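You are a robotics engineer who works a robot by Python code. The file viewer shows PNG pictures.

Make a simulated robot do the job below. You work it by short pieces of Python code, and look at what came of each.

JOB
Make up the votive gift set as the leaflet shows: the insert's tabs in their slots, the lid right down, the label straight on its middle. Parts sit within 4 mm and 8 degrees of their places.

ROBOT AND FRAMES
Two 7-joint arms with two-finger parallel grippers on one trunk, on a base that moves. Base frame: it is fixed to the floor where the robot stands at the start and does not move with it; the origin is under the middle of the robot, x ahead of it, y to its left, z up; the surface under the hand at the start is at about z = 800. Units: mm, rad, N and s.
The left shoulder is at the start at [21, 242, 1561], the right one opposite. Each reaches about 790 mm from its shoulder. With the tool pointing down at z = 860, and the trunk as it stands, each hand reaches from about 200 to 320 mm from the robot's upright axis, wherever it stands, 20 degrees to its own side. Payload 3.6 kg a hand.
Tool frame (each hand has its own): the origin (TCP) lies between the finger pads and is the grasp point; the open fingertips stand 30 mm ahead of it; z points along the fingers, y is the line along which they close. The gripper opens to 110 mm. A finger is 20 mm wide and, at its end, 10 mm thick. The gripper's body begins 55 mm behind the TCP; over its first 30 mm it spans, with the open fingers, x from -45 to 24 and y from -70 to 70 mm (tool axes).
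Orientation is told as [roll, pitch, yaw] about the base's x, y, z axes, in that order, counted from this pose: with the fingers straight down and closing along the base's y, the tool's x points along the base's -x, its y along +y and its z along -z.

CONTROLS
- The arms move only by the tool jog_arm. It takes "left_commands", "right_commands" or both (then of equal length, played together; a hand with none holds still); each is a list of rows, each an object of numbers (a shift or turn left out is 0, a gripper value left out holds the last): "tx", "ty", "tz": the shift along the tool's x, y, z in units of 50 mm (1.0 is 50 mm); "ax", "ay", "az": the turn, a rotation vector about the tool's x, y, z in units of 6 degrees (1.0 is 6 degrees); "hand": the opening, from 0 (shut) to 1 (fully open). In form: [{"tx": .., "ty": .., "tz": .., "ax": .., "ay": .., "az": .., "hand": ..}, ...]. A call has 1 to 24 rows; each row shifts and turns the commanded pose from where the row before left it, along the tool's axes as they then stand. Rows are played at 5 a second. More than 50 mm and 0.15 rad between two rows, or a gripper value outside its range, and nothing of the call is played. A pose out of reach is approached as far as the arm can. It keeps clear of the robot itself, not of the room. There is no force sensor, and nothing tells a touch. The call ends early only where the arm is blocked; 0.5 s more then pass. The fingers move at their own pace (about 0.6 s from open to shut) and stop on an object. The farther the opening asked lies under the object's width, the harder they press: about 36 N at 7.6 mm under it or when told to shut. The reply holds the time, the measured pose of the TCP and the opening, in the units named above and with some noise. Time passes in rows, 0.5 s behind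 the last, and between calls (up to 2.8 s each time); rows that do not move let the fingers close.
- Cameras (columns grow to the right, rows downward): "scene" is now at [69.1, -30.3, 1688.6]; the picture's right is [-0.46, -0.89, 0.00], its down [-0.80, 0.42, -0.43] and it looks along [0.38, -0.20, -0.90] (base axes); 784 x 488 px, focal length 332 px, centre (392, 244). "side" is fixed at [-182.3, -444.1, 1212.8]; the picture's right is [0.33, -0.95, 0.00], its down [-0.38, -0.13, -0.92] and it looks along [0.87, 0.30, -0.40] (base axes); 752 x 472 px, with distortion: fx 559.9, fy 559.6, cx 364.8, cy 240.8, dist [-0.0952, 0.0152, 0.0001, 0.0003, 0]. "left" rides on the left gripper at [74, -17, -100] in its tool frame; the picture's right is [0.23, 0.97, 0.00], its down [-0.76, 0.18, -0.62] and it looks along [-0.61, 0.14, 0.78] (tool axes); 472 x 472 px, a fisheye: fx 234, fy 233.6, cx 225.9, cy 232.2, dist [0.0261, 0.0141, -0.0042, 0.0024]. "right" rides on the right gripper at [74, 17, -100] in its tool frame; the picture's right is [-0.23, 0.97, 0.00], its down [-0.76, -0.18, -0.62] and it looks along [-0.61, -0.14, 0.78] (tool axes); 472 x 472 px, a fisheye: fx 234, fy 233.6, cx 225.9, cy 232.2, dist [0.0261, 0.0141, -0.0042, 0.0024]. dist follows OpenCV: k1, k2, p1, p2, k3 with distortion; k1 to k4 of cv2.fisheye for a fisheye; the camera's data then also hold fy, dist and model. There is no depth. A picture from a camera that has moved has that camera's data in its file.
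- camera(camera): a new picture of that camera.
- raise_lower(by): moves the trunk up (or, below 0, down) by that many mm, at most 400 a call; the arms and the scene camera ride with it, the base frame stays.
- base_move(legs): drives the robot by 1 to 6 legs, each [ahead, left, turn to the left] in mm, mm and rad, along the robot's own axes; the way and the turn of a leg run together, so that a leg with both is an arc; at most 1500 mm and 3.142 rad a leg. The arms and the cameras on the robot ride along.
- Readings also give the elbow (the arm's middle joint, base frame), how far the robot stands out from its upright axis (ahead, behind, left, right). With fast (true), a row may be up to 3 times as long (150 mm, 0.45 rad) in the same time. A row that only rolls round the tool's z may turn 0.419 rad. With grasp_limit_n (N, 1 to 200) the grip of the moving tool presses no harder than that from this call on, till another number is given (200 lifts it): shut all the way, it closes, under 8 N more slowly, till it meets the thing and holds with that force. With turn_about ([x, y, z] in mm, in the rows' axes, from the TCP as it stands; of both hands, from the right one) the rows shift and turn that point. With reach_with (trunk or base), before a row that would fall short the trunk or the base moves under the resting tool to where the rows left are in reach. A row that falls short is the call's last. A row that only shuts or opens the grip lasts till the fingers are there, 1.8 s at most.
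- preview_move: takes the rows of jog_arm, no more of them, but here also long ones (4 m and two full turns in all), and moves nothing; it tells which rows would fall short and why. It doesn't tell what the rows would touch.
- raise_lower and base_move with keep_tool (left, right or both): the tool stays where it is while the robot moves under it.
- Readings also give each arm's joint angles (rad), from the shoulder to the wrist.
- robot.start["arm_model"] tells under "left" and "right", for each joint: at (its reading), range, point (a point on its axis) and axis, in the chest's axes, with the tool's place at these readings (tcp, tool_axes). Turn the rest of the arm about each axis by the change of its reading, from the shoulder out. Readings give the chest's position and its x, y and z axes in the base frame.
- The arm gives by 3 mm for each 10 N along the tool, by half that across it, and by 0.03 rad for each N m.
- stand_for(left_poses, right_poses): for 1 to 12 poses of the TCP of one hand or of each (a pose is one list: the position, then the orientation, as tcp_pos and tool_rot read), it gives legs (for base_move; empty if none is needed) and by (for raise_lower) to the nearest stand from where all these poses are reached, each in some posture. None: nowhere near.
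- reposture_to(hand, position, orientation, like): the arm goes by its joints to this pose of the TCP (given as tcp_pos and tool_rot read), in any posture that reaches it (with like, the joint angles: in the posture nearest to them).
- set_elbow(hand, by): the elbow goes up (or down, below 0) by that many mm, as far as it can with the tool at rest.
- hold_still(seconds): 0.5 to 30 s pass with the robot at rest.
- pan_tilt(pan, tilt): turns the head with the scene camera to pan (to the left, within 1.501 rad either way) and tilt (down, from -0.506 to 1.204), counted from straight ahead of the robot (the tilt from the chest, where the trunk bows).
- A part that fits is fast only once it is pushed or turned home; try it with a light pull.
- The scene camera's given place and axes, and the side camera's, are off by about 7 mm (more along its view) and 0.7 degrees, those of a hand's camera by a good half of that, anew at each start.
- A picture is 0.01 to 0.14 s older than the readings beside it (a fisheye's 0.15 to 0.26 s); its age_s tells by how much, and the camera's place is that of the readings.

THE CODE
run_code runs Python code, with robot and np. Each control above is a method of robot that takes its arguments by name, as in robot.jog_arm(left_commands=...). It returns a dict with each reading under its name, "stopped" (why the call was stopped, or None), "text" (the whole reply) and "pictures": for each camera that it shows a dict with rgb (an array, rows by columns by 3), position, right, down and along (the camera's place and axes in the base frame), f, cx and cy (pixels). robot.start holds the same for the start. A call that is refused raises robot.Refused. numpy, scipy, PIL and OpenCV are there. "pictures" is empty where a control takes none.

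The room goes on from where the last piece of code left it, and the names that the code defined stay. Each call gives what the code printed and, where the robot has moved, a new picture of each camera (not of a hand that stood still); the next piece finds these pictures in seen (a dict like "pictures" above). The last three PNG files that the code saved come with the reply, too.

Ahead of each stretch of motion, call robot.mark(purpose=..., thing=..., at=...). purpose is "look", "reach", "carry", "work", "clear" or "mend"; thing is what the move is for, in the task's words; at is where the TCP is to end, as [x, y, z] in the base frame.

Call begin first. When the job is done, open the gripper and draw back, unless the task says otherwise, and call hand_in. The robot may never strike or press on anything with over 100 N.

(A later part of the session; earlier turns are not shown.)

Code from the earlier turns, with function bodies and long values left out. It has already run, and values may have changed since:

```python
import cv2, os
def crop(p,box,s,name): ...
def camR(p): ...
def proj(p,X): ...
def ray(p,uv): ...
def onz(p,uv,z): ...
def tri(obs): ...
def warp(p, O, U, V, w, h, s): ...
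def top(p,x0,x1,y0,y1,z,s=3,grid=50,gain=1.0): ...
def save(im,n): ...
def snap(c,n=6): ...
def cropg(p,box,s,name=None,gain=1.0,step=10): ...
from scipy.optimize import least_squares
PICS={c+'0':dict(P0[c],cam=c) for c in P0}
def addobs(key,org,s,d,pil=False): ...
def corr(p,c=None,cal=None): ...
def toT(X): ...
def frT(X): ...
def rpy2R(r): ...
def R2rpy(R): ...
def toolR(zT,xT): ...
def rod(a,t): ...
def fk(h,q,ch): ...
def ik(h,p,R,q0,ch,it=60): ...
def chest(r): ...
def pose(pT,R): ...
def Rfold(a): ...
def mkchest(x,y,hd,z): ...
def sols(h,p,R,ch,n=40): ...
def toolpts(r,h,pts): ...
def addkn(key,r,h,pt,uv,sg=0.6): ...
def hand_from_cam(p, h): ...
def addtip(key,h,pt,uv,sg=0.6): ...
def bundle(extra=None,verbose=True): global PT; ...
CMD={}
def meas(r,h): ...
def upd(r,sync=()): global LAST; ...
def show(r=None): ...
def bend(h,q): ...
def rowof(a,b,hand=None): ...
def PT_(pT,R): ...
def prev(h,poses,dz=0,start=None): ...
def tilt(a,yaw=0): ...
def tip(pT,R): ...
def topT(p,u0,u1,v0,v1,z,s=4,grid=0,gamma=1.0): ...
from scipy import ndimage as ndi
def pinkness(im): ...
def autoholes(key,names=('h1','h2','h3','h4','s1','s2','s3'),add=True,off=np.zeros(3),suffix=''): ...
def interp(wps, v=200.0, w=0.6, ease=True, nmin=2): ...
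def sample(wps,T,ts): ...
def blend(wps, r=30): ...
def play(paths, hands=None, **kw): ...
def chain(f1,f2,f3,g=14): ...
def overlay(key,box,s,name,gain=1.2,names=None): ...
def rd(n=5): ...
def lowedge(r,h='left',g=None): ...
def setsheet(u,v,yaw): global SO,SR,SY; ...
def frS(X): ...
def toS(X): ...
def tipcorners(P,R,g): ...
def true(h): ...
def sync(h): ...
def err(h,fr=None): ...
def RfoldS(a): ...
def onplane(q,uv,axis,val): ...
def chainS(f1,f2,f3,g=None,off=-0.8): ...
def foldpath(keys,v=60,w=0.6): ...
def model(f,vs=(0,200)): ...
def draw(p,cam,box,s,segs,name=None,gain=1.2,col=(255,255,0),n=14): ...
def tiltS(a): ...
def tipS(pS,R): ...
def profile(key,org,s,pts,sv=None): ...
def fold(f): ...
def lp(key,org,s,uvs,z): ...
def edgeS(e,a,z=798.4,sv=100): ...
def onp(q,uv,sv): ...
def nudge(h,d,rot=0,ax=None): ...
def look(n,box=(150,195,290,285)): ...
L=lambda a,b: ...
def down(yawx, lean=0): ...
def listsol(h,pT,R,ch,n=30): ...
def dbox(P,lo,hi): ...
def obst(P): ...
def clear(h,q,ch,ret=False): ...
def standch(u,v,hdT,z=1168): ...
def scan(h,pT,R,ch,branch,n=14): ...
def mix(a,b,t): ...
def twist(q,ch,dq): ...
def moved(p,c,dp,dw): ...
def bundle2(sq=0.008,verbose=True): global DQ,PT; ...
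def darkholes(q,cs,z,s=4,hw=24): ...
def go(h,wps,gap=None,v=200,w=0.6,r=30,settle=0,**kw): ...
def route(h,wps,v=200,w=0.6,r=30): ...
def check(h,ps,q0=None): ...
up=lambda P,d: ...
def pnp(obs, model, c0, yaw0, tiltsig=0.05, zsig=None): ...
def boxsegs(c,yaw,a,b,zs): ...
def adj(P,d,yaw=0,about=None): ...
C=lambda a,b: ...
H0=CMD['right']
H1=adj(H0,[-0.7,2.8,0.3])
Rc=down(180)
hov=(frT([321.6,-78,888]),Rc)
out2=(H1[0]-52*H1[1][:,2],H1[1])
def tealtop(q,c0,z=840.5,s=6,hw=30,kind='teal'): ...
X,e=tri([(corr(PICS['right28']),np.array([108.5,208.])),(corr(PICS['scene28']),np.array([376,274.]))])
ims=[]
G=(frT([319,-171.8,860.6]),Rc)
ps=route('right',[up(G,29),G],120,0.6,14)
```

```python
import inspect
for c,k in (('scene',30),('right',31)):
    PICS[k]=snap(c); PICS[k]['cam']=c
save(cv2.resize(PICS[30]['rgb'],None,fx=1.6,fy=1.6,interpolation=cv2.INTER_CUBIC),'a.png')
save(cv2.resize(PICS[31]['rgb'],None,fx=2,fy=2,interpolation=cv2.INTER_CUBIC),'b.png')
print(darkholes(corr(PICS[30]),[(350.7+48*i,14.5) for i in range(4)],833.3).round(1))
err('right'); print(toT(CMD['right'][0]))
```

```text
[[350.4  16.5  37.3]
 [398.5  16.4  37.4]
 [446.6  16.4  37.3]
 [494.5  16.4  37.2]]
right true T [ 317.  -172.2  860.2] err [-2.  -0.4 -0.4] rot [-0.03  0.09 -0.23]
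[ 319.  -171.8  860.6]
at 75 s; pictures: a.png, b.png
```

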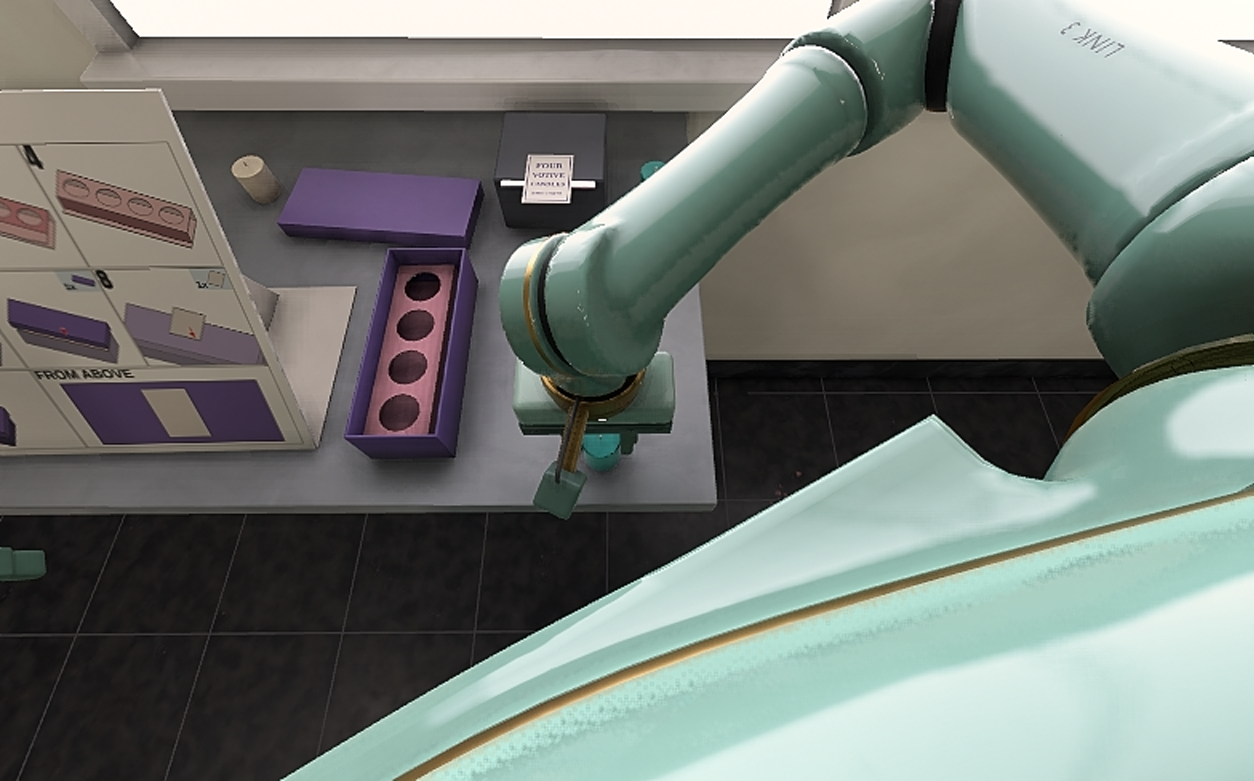

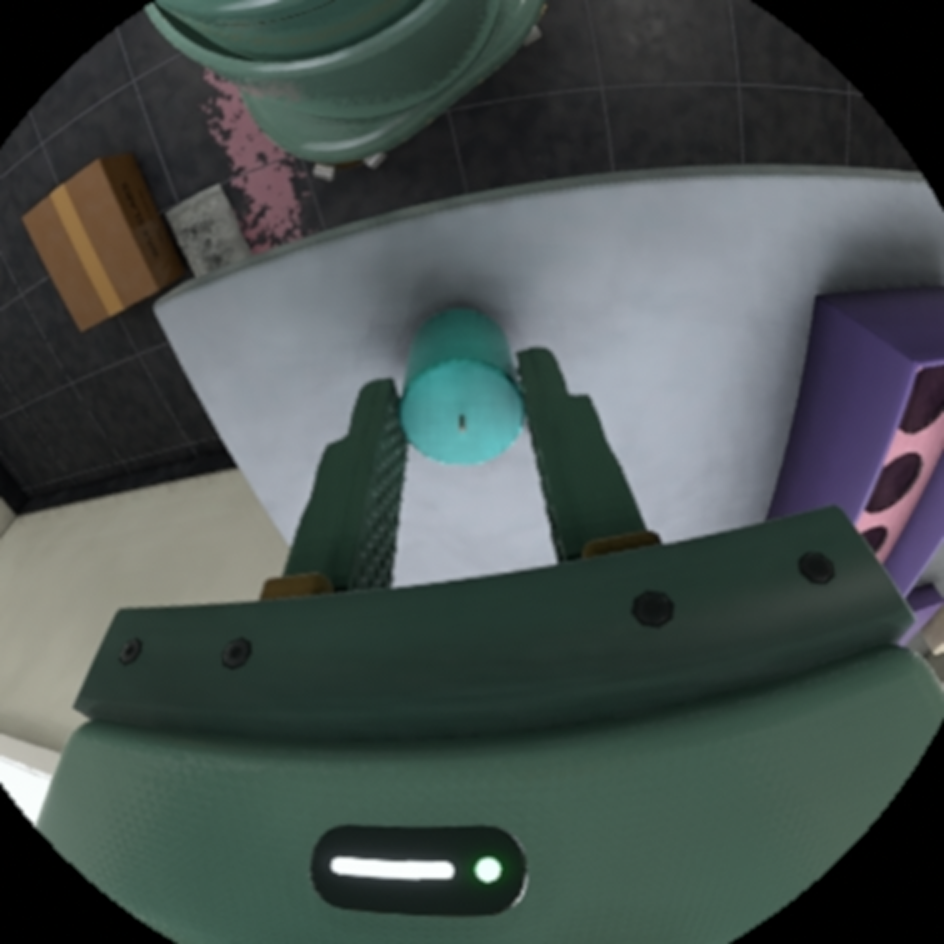

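```python
P0=CMD['right']
wps=[(frT([321,-165,930]),Rc),(frT([349.5,-20,932]),Rc),(frT([349.5,15,926]),Rc)]
ps=route('right',wps,v=220,r=40); ps+=[ps[-1]]*1
print([tuple(toT(p[0]).round()) for p in ps])
if check('right',ps):
    robot.mark(purpose='carry',thing='teal candle',at=[float(x) for x in frT([349.5,15,865])])
    r=play({'right':ps}); show()
    PICS[32]=snap('right'); PICS[32]['cam']='right'
    err('right')
    q=corr(PICS[32]); save(topT(q,300,420,-45,75,833.3,s=7,grid=10),'a.png')
```

```text
[(np.float64(320.0), np.float64(-170.0), np.float64(881.0)), (np.float64(322.0), np.float64(-160.0), np.float64(919.0)), (np.float64(329.0), np.float64(-123.0), np.float64(931.0)), (np.float64(337.0), np.float64(-84.0), np.float64(931.0)), (np.float64(345.0), np.float64(-45.0), np.float64(932.0)), (np.float64(349.0), np.float64(-5.0), np.float64(929.0)), (np.float64(350.0), np.float64(15.0), np.float64(926.0)), (np.float64(350.0), np.float64(15.0), np.float64(926.0))]
8 rows; every row is in reach ; min clear (52, 'leaf') end (52, 'leaf') [ 1.66  0.05 -1.64  1.63  2.06 -1.81  2.63]
t 77.1 stopped None base [-64.8, -213.1, 0.143] chest [-9.0, -210.1, 1168.8]
left [201.6 298.5 877.3] z [ 0.167  0.055 -0.984] x [-0.926 -0.334 -0.176] gap 55.3  err [ 1.6 -1.5 -2.7] rot [-0.2 -0.2 -0.2] 
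    q [0.749, 1.361, -0.833, 2.098, 1.663, -1.557, 1.028] elbow [-117.  320. 1107.]
right [349.2  12.8 926.9] z [-0.001 -0.004 -1.   ] x [-1.     0.001  0.001] gap 34.3  err [-0.3 -2.2  0.9] rot [-0.2  0.1 -0.1] 
    q [1.651, 0.054, -1.637, 1.634, 2.059, -1.824, 2.634] elbow [ 458. -251. 1138.]
right true T [348.6  13.3 927.1] err [-0.9 -1.7  1.1] rot [-0.34  0.24 -0.06]
at 77 s; pictures: scene, right, side, a.png
```

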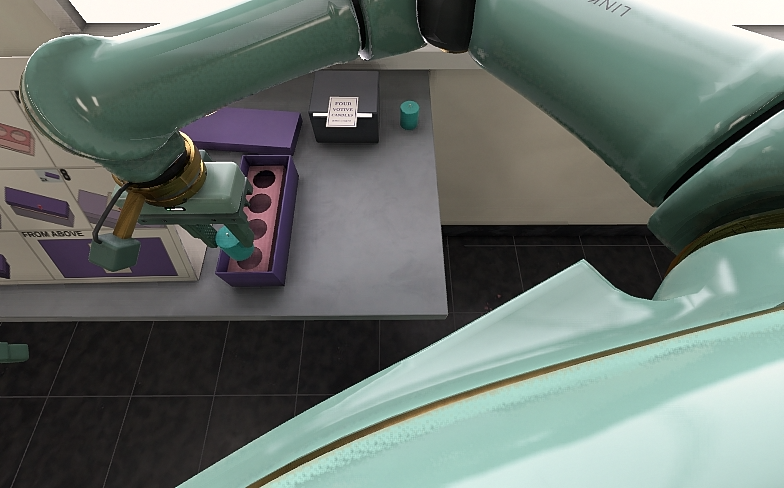

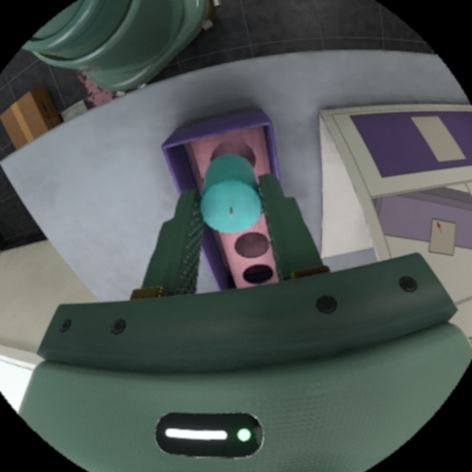

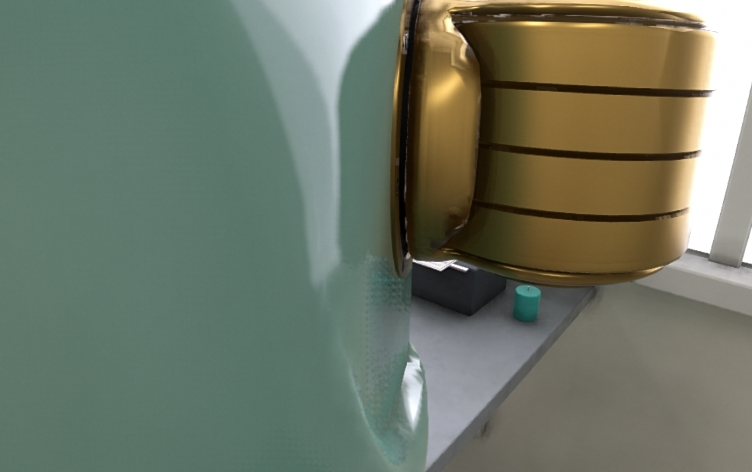

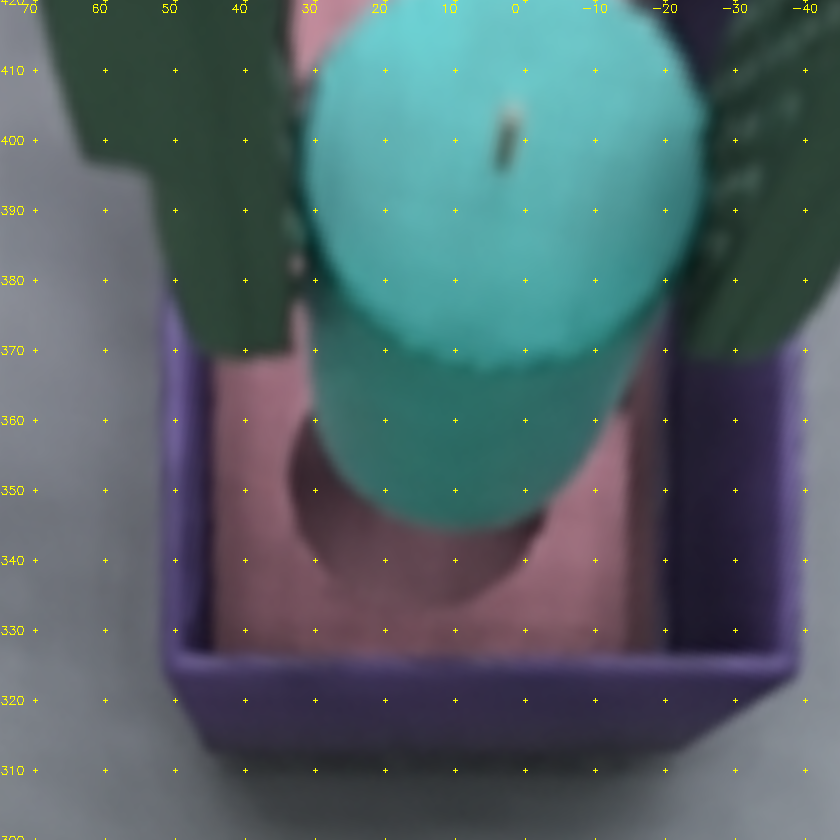

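```python
def arcfit(q,c0,z,rad,a0,a1,s=6,hw=28,mode='abs',chan=None,free=False,rw=3.5):
    # fit a circle of known radius to the edge between T-angles a0..a1 (deg; 0=+u, 90=+v)
    im=topT(q,c0[0]-hw,c0[0]+hw,c0[1]-hw,c0[1]+hw,z,s).astype(float)
    G=[ndi.gaussian_filter(im[...,k],2.0) for k in range(3)]
    ang=np.radians(np.arange(a0,a1+1,4.)); rr=np.arange(rad-rw,rad+rw,0.1); c=np.array([hw,hw],float)
    dirs=np.stack([-np.cos(ang),-np.sin(ang)],1)
    for it in range(4):
        co=[(c[0]+np.outer(dirs[:,0],rr))*s,(c[1]+np.outer(dirs[:,1],rr))*s]
        gs=[np.gradient(ndi.map_coordinates(g,co,order=1,mode='nearest'),axis=1) for g in G]
        d=np.sqrt(sum(x**2 for x in gs)) if chan is None else sum(w*x for w,x in zip(chan,gs))
        pts=c+rr[d.argmax(1)][:,None]*dirs
        if free:
            so=least_squares(lambda x:np.linalg.norm(pts-x[:2],axis=1)-x[2],[c[0],c[1],rad],loss='cauchy',f_scale=0.3); c=so.x[:2]; R_=so.x[2]
        else:
            so=least_squares(lambda x:np.linalg.norm(pts-x,axis=1)-rad,c,loss='cauchy',f_scale=0.3); c=so.x; R_=rad
    im=np.clip(255*(im/255)**0.8,0,255).astype(np.uint8).copy(); cv2.circle(im,(int(round(c[1]*s)),int(round(c[0]*s))),int(round(R_*s)),(255,255,0),1)
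    for p in pts: cv2.circle(im,(int(round(p[1]*s)),int(round(p[0]*s))),1,(255,0,0),-1)
    return np.array([c0[0]+hw-c[0],c0[1]+hw-c[1],2*R_]).round(2),im
q=corr(PICS[32]); Pt,Rt=hand_from_cam(PICS[32],'right'); zt=Pt[2]; print(toT(Pt))
h1,i1=arcfit(q,(351.5,15),833.3,18.55,75,245,chan=(1,1,1))
b1,i2=arcfit(q,(350.5,13.3),zt-60.3,17.15,110,260,chan=(1,-1,0))
t1,i3=tealtop(q,(350.5,13.3),zt-19.5,hw=28)
print(h1,b1,t1.round(2)); print(darkholes(q,[(447,15),(495,15)],833.3).round(2))
save(np.hstack([i1,i2,i3]),'a.png')
```

```text
[348.611  13.286 927.15 ]
[351.44  15.18  37.1 ] [349.96  12.65  34.3 ] [350.38  12.81  34.39]
[[447.42  14.92  36.98]
 [494.79  15.02  35.9 ]]
at 77 s; pictures: a.png
```

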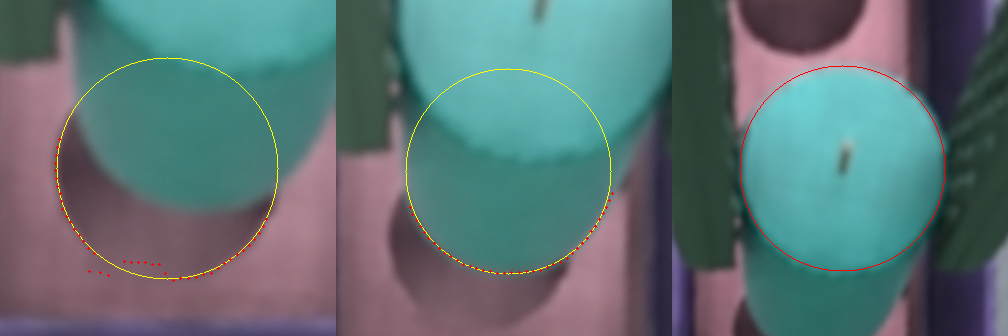

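```python
r=go('right',[(frT([350.8,17.0,898.5]),Rc)],v=70,settle=1)
PICS[33]=snap('right'); PICS[33]['cam']='right'; err('right')
q=corr(PICS[33]); Pt,Rt=hand_from_cam(PICS[33],'right'); zt=Pt[2]
h1,i1=arcfit(q,(351.5,15),833.3,18.55,95,235,chan=(1,1,1),rw=2)
b1,i2=arcfit(q,(351.5,15),zt-60.3,17.15,110,260,chan=(1,-1,0))
t1,i3=tealtop(q,(351.5,15),zt-19.5,hw=28)
print(h1,b1,t1.round(2)); print(darkholes(q,[(447,15),(495,15)],833.3).round(2))
save(np.hstack([i1,i2,i3]),'a.png')
save(topT(q,300,520,-45,75,833.3,s=4,grid=10),'b.png')
```

```text
right true T [350.2  16.2 900.7] err [-0.6 -0.8  2.2] rot [-0.14  0.05 -0.16]
[345.32  14.29  37.1 ] [351.92  15.57  34.3 ] [352.04  15.98  34.47]
[[448.09  15.33  37.32]
 [494.96  15.4   35.15]]
at 78 s; pictures: scene, right, side, a.png, b.png
```

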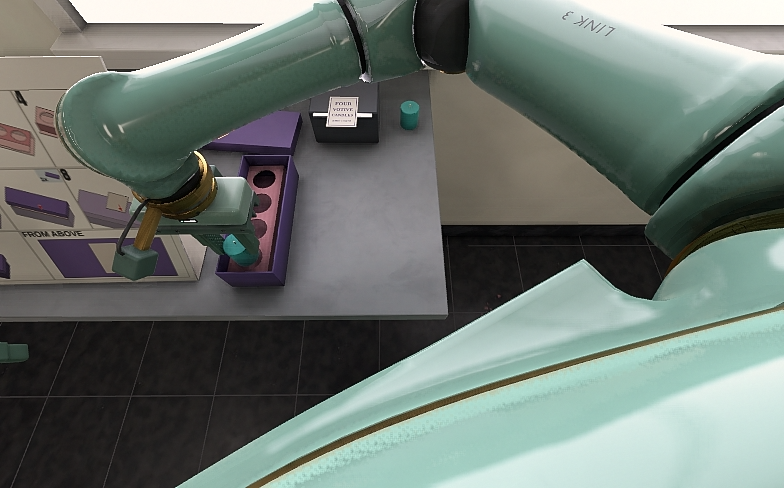

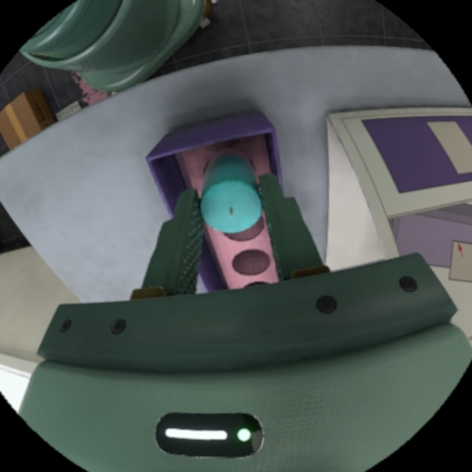

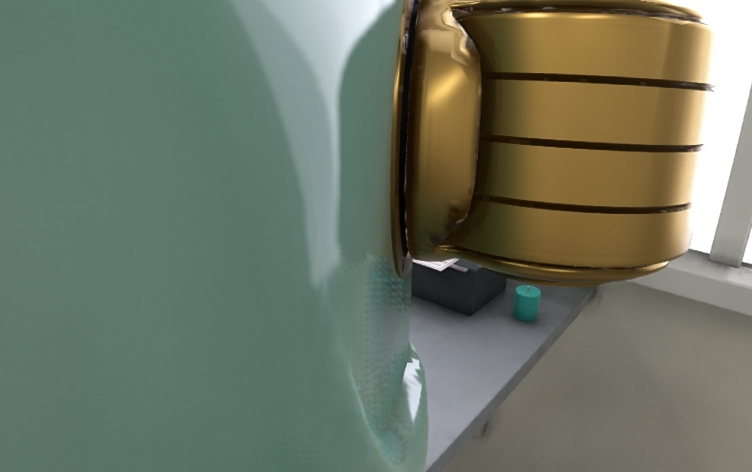

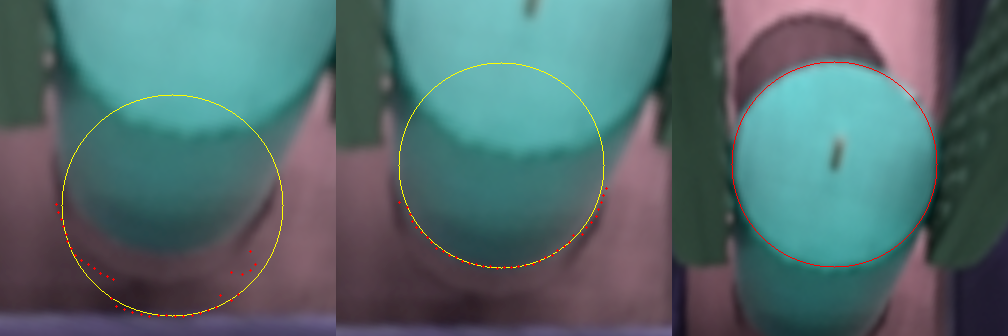

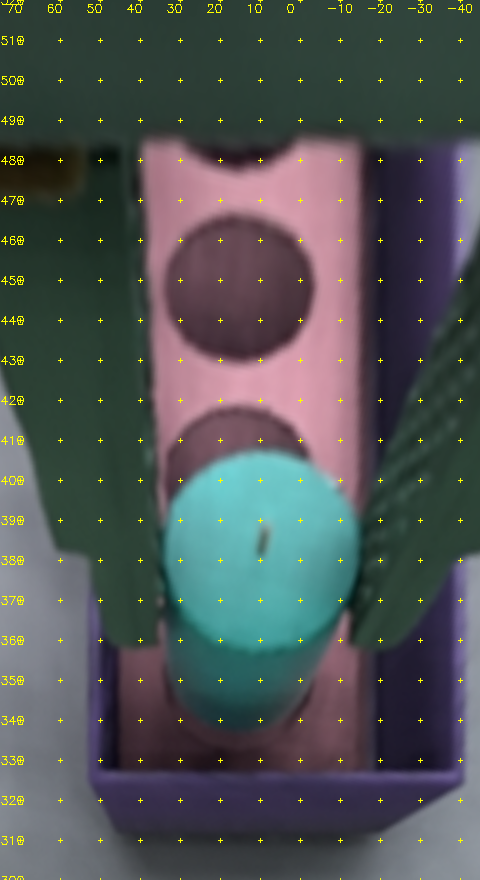

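```python
r=go('right',[(frT([350.8,16.6,863.6]),Rc)],v=60)
PICS[34]=snap('right',3); PICS[34]['cam']='right'; err('right'); show()
q=corr(PICS[34]); Pt,Rt=hand_from_cam(PICS[34],'right'); zt=Pt[2]
t1,i3=tealtop(q,(351.5,15),zt-19.5,hw=28); print(t1.round(2), (t1[:2]-toT(Pt)[:2]).round(2))
save(topT(q,300,480,-45,75,833.3,s=5,grid=10),'b.png')
```

```text
right true T [350.3  13.5 864.9] err [-0.5 -3.1  1.3] rot [-0.16 -0.02 -0.17]
t 79.4 stopped None base [-64.8, -213.0, 0.143] chest [-9.1, -210.1, 1168.9]
left [201.5 298.6 877.6] z [ 0.167  0.055 -0.984] x [-0.926 -0.334 -0.176] gap 55.3  err [ 1.5 -1.4 -2.4] rot [-0.2 -0.2 -0.2] 
    q [0.749, 1.361, -0.833, 2.1, 1.663, -1.557, 1.028] elbow [-114.  319. 1106.]
right [350.6  16.8 864.7] z [-0.    -0.002 -1.   ] x [-1.     0.001  0.   ] gap 34.3  err [-0.2  0.2  1.1] rot [-0.1  0.  -0.1] 
    q [1.524, 0.038, -1.688, 1.566, 1.895, -1.742, 2.562] elbow [ 449. -251. 1098.]
[352.17  13.12  34.45] [ 1.88 -0.35]
at 79 s; pictures: scene, right, side, b.png
```

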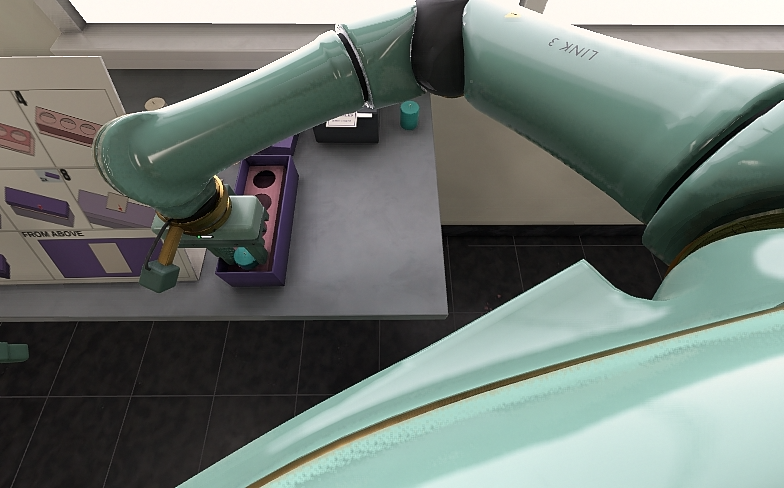

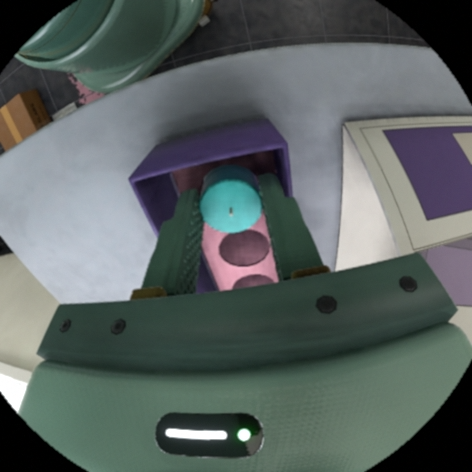

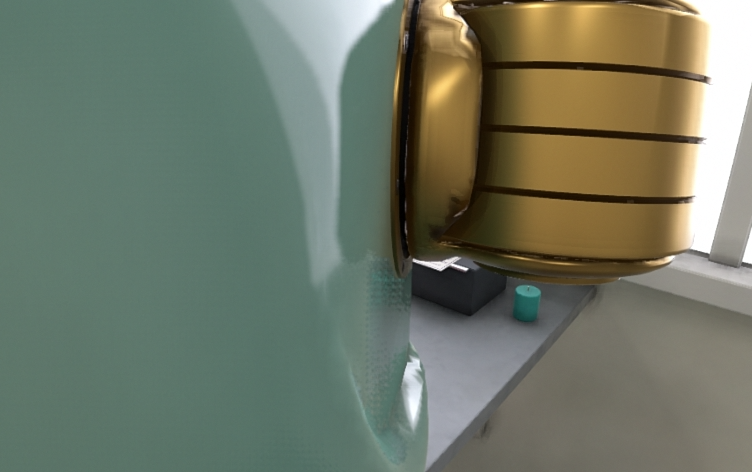

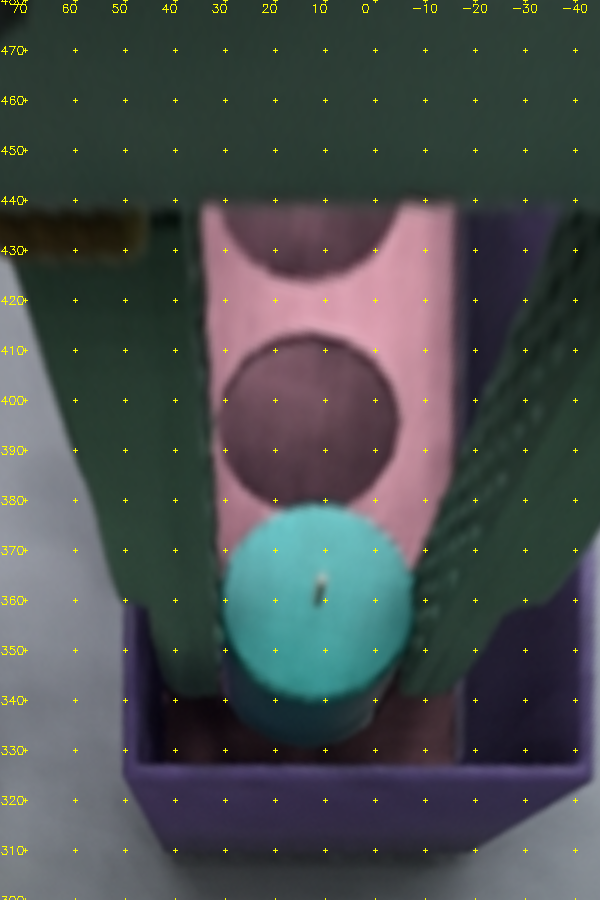

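```python
print(tealtop(corr(PICS[30]),(649,-236),840.5)[0], )
p=snap('scene'); p['cam']='scene'; print(tealtop(corr(p),(649,-236),840.5)[0])
for yw in (180,170,160,190,200):
    R_=down(yw)
    wps=[(frT([350.8,16.4,925]),Rc),(frT([560,-215,935]),R_),(frT([648,-235.7,905]),R_),(frT([648,-235.7,860.5]),R_)]
    ps=route('right',wps,v=250,r=40); print(yw); check('right',ps)
```

```text
[ 652.132 -234.137   33.773]
[ 652.021 -234.484   34.233]
180
11 rows; every row is in reach ; min clear (34, 'leaf') end (39, 'disp') [ 1.43  0.76 -1.45  1.35  1.9  -1.72  1.6 ]
170
11 rows; every row is in reach ; min clear (34, 'leaf') end (39, 'disp') [ 1.45  0.76 -1.48  1.35  1.91 -1.7   1.77]
160
11 rows; every row is in reach ; min clear (34, 'leaf') end (39, 'disp') [ 1.47  0.76 -1.52  1.35  1.92 -1.68  1.93]
190
11 rows; every row is in reach ; min clear (34, 'leaf') end (39, 'disp') [ 1.41  0.76 -1.41  1.35  1.89 -1.75  1.43]
200
11 rows; every row is in reach ; min clear (34, 'leaf') end (39, 'disp') [ 1.39  0.75 -1.38  1.35  1.88 -1.77  1.26]
at 79 s; pictures: scene, side
```

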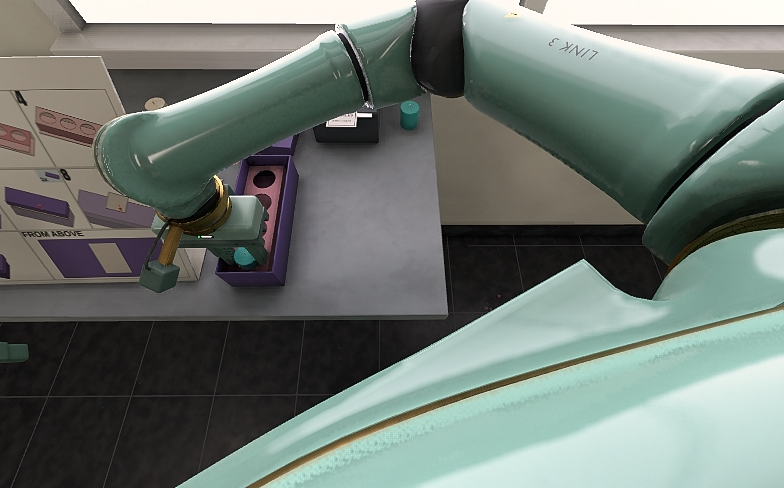

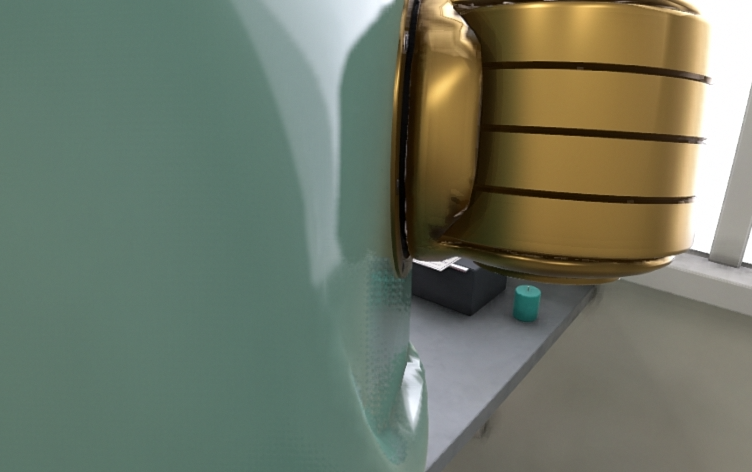

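```python
robot.mark(purpose='clear',thing='teal candle',at=[float(x) for x in frT([350.8,16,915])])
P=CMD['right']; P=(frT([350.8,15.8,863.8]),Rc)
wps=[(frT([350.8,15.8,918]),Rc),(frT([400,-50,935]),Rc),(frT([600,-228,930]),Rc),(frT([649.5,-235.3,915]),Rc),(frT([650,-235.3,888]),Rc)]
CM0=CMD['right']; CMD['right']=P
ps=route('right',wps,v=220,r=25); CMD['right']=CM0
ps=[P]+[up(P,8)]+[p for p in ps if p[0][2]>880]+[ps[-1]]
print([tuple(int(x) for x in toT(p[0]).round()) for p in ps])
gs=[40]*4+[56]*(len(ps)-4)
if check('right',ps):
    r=play({'right':ps[:1]},{'right':gs[:1]}); print(r['right_finger_gap'])
    robot.mark(purpose='reach',thing='second teal candle',at=[float(x) for x in frT([650,-235.3,860.5])])
    r=play({'right':ps[1:]},{'right':gs[1:]}); show()
    PICS[35]=snap('right'); PICS[35]['cam']='right'; err('right')
    q=corr(PICS[35]); t1,i3=tealtop(q,(650,-235.3),841,hw=28); print(t1.round(2)); save(i3,'a.png')
```

```text
[(351, 16, 864), (351, 16, 872), (351, 16, 885), (361, 2, 921), (386, -31, 930), (415, -63, 935), (447, -92, 934), (479, -120, 933), (511, -149, 932), (543, -177, 931), (575, -206, 931), (610, -228, 926), (648, -235, 909), (650, -235, 888), (650, -235, 888)]
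15 rows; every row is in reach ; min clear (25, 'leaf') end (67, 'disp') [ 1.48  0.77 -1.45  1.37  1.96 -1.79  1.63]
40.7
t 83.0 stopped None base [-64.8, -213.1, 0.143] chest [-9.3, -208.9, 1167.9]
left [201.6 298.5 877.6] z [ 0.167  0.055 -0.984] x [-0.926 -0.334 -0.176] gap 55.3  err [ 1.6 -1.5 -2.4] rot [-0.2 -0.2 -0.2] 
    q [0.752, 1.363, -0.831, 2.101, 1.667, -1.559, 1.03] elbow [-112.  321. 1107.]
right [ 649.5 -236.8  887. ] z [-0.002 -0.    -1.   ] x [-1.    -0.003  0.002] gap 56.6  err [-0.5 -1.5 -1. ] rot [-0.   0.1  0.1] 
    q [1.496, 0.778, -1.468, 1.377, 1.969, -1.778, 1.625] elbow [ 489. -473. 1108.]
right true T [ 649.7 -237.   887.4] err [-0.3 -1.7 -0.6] rot [ 0.02  0.09 -0.14]
[ 651.33 -234.57   34.54]
at 83 s; pictures: scene, right, side, a.png
```

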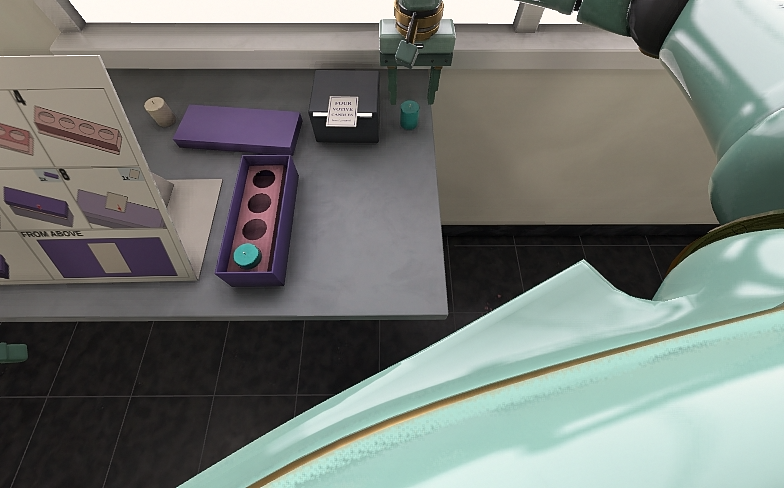

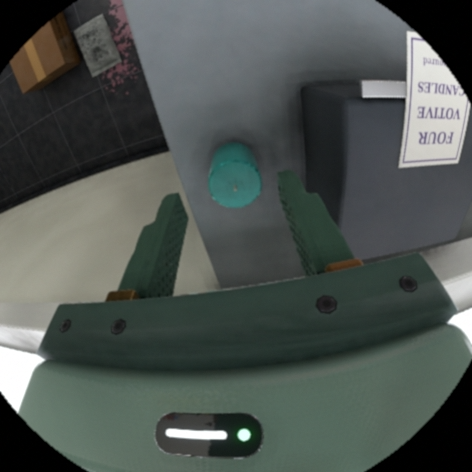

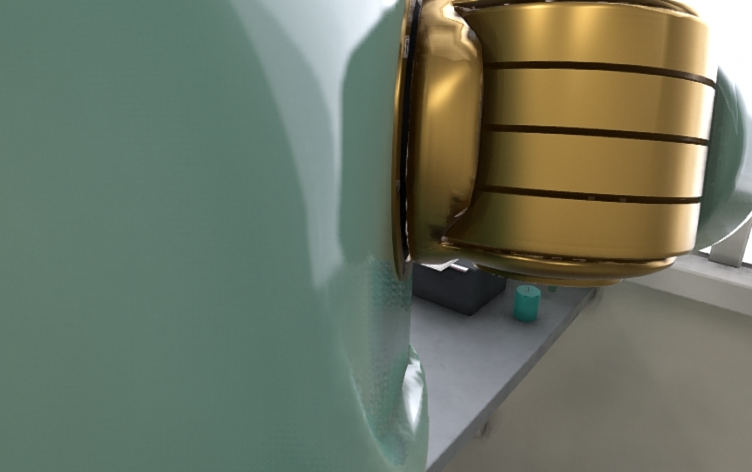

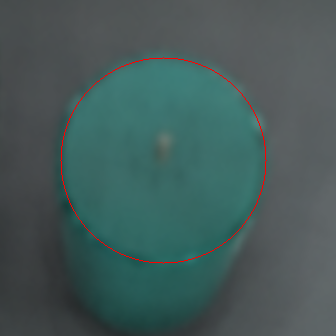

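```python
Pg=(frT([651.2,-233.4,860.3]),Rc)
ps=route('right',[Pg],v=80)
r=play({'right':ps},{'right':[56,50,44][:len(ps)]})
r=play({'right':[Pg]},{'right':0},grasp_limit_n=12); show()
PICS[36]=snap('right',3); PICS[36]['cam']='right'; err('right')
q=corr(PICS[36]); Pt,Rt=hand_from_cam(PICS[36],'right'); t1,i3=tealtop(q,(651,-234.3),Pt[2]-19.5,hw=28); print(t1.round(2),(t1[:2]-toT(Pt)[:2]).round(2)); save(i3,'a.png')
```

```text
t 85.1 stopped None base [-64.8, -213.0, 0.143] chest [-9.4, -208.8, 1167.9]
left [201.5 298.6 877.5] z [ 0.167  0.055 -0.984] x [-0.926 -0.334 -0.176] gap 55.3  err [ 1.5 -1.4 -2.5] rot [-0.2 -0.2 -0.2] 
    q [0.752, 1.363, -0.831, 2.101, 1.667, -1.559, 1.03] elbow [-112.  321. 1107.]
right [ 650.4 -234.2  860.8] z [ 0.001 -0.004 -1.   ] x [-1.    -0.003 -0.001] gap 34.4  err [-0.8 -0.8  0.5] rot [-0.2 -0.1  0.1] 
    q [1.445, 0.75, -1.466, 1.337, 1.908, -1.719, 1.59] elbow [ 486. -468. 1096.]
right true T [ 649.8 -233.9  861.6] err [-1.4 -0.5  1.3] rot [-0.24 -0.12 -0.15]
[ 652.26 -234.33   33.73] [ 2.47 -0.45]
at 85 s; pictures: scene, right, side, a.png
```

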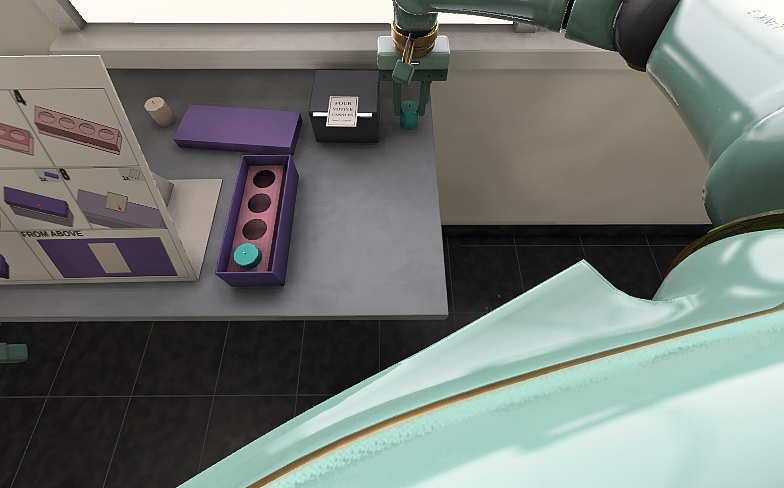

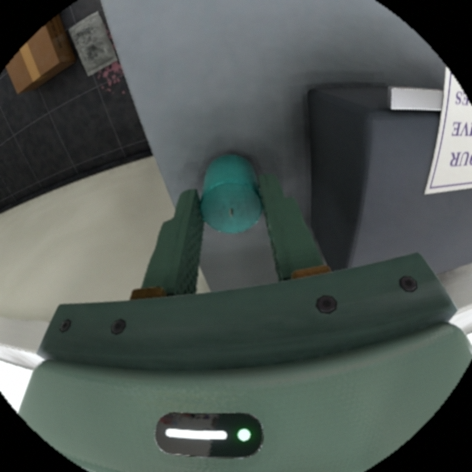

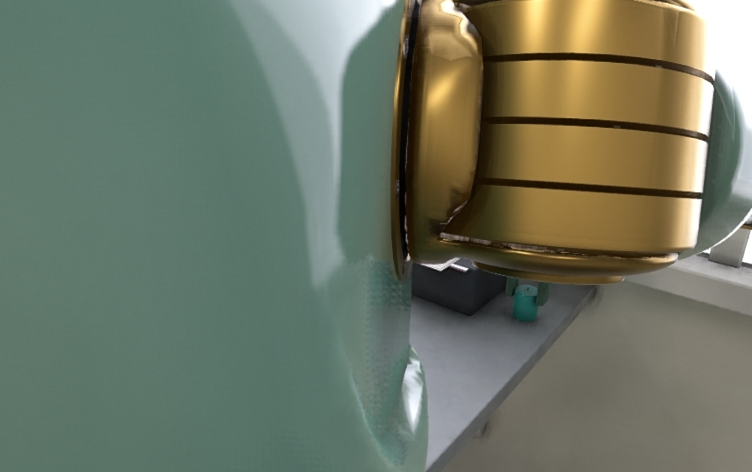

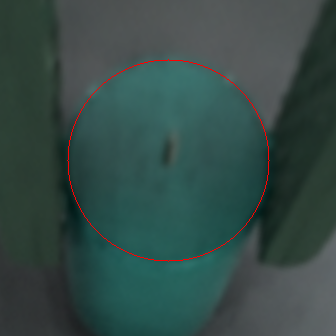

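```python
wps=[(frT([648,-234,945]),Rc),(frT([575,-150,962]),Rc),(frT([498,0,945]),Rc),(frT([493.6,16,930]),Rc),(frT([493.6,16.3,901]),Rc)]
ps=route('right',wps,v=200,r=30); ps+=[ps[-1]]*1
print([tuple(int(x) for x in toT(p[0]).round()) for p in ps])
if check('right',ps):
    robot.mark(purpose='carry',thing='second teal candle',at=[float(x) for x in frT([493.6,16,865])])
    r=play({'right':ps}); show()
    PICS[37]=snap('right'); PICS[37]['cam']='right'; err('right')
    q=corr(PICS[37]); Pt,Rt=hand_from_cam(PICS[37],'right'); zt=Pt[2]
    h1,i1=arcfit(q,(496,15.3),833.3,18.55,95,235,chan=(1,1,1),rw=2.5)
    b1,i2=arcfit(q,(496,15.3),zt-61,17.15,110,260,chan=(1,-1,0))
    t1,i3=tealtop(q,(496,15.3),zt-20,hw=28)
    print(h1,b1,t1.round(2)); print(darkholes(q,[(400,15),(448,15)],833.3).round(2))
    save(np.hstack([i1,i2,i3]),'a.png'); save(topT(q,320,540,-45,75,833.3,s=4,grid=10),'b.png')
```

```text
[(651, -234, 879), (649, -234, 916), (637, -221, 946), (613, -194, 953), (589, -166, 958), (568, -136, 960), (551, -104, 957), (534, -71, 953), (518, -38, 949), (501, -6, 944), (494, 16, 919), (494, 16, 901), (494, 16, 901)]
13 rows; every row is in reach ; min clear (20, 'leaf') end (24, 'leaf') [ 1.58  0.11 -1.58  1.21  2.   -1.8   2.14]
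t 88.1 stopped None base [-64.8, -213.0, 0.145] chest [-9.1, -208.5, 1167.4]
left [201.5 298.7 877.4] z [ 0.167  0.055 -0.984] x [-0.926 -0.334 -0.176] gap 55.3  err [ 1.5 -1.3 -2.6] rot [-0.2 -0.2 -0.2] 
    q [0.752, 1.365, -0.831, 2.103, 1.669, -1.559, 1.03] elbow [-116.  320. 1103.]
right [491.5  16.3 900.9] z [ 0.001  0.001 -1.   ] x [-1.    -0.001 -0.001] gap 34.3  err [-2.1 -0.  -0.1] rot [ 0.1 -0.1  0. ] 
    q [1.588, 0.117, -1.581, 1.218, 2.004, -1.803, 2.145] elbow [ 467. -275. 1120.]
right true T [491.5  16.3 902.7] err [-2.1  0.   1.7] rot [-0.17  0.04 -0.09]
[494.53  16.69  37.1 ] [493.61  15.58  34.3 ] [493.94  15.99  35.04]
[[398.8   16.55  37.67]
 [446.89  16.55  37.55]]
at 88 s; pictures: scene, right, side, a.png, b.png
```

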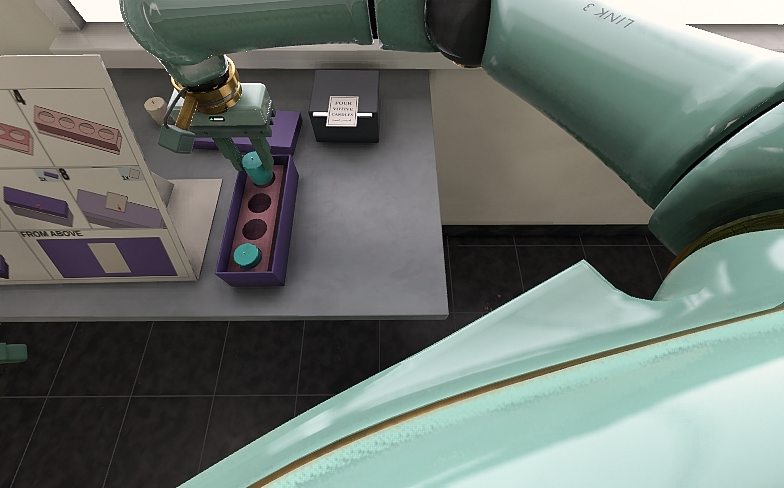

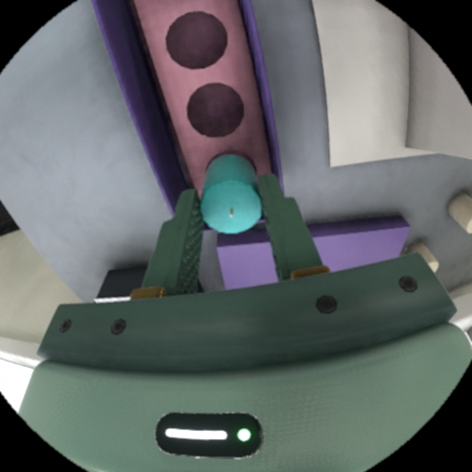

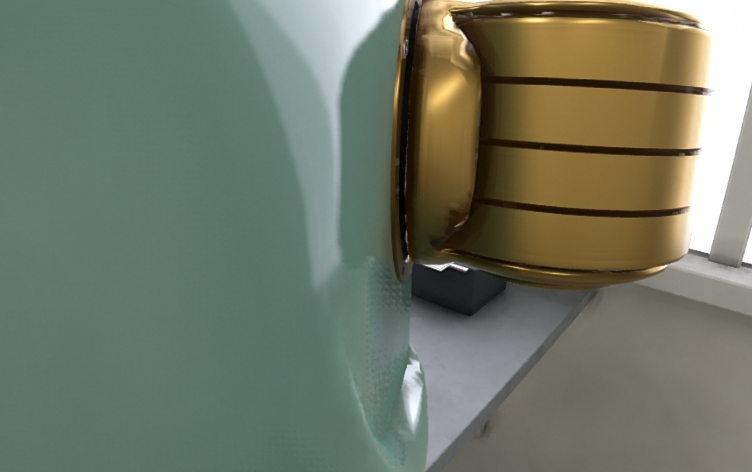

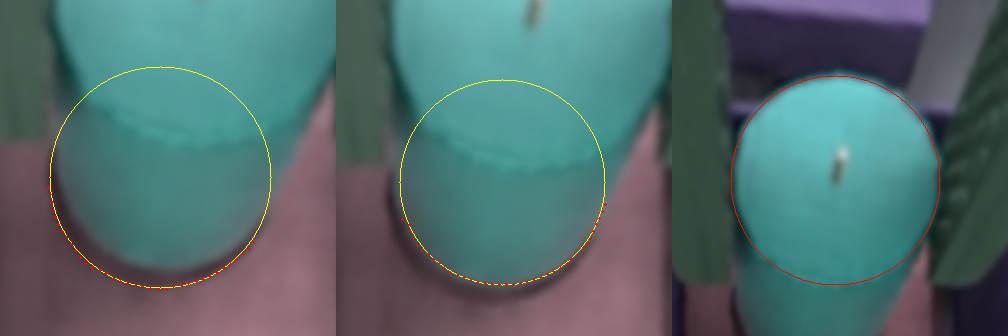

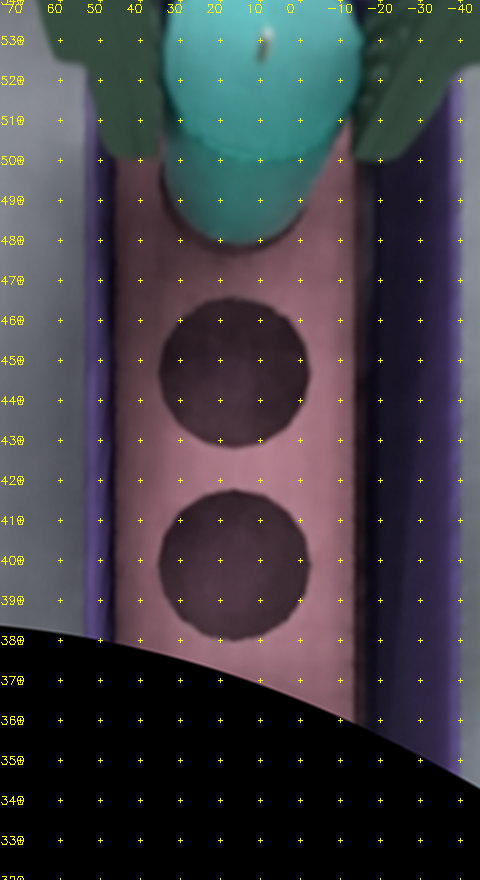

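```python
ps=[(frT([494.4,17.0,896]),Rc),(frT([494.4,17.0,887]),Rc),(frT([494.2,16.8,873]),Rc),(frT([494.0,16.6,864.2]),Rc)]
r=play({'right':ps}); show(); err('right')
PICS[38]=snap('right',3); PICS[38]['cam']='right'
q=corr(PICS[38]); Pt,Rt=hand_from_cam(PICS[38],'right'); t1,i3=tealtop(q,(495,16),Pt[2]-20,hw=28); print(t1.round(2),(t1[:2]-toT(Pt)[:2]).round(2))
print(darkholes(q,[(400,15),(448,15)],833.3).round(2))
```

```text
t 89.1 stopped None base [-64.8, -213.0, 0.143] chest [-9.1, -208.7, 1167.4]
left [201.6 298.6 877.5] z [ 0.167  0.055 -0.984] x [-0.926 -0.334 -0.176] gap 55.3  err [ 1.6 -1.4 -2.5] rot [-0.2 -0.2 -0.2] 
    q [0.752, 1.365, -0.831, 2.103, 1.669, -1.559, 1.03] elbow [-116.  320. 1103.]
right [493.7  16.3 865.3] z [ 0.002  0.001 -1.   ] x [-1.    -0.002 -0.002] gap 34.4  err [-0.3 -0.3  1.1] rot [ 0.1 -0.1  0.1] 
    q [1.52, 0.101, -1.592, 1.168, 1.922, -1.74, 2.091] elbow [ 461. -269. 1098.]
right true T [492.3  15.9 866.1] err [-1.7 -0.7  1.9] rot [-0.08 -0.01 -0.07]
[494.61  15.63  35.37] [ 2.26 -0.25]
[[398.83  15.05  36.66]
 [445.5   15.01  36.49]]
at 89 s; pictures: scene, right, side
```

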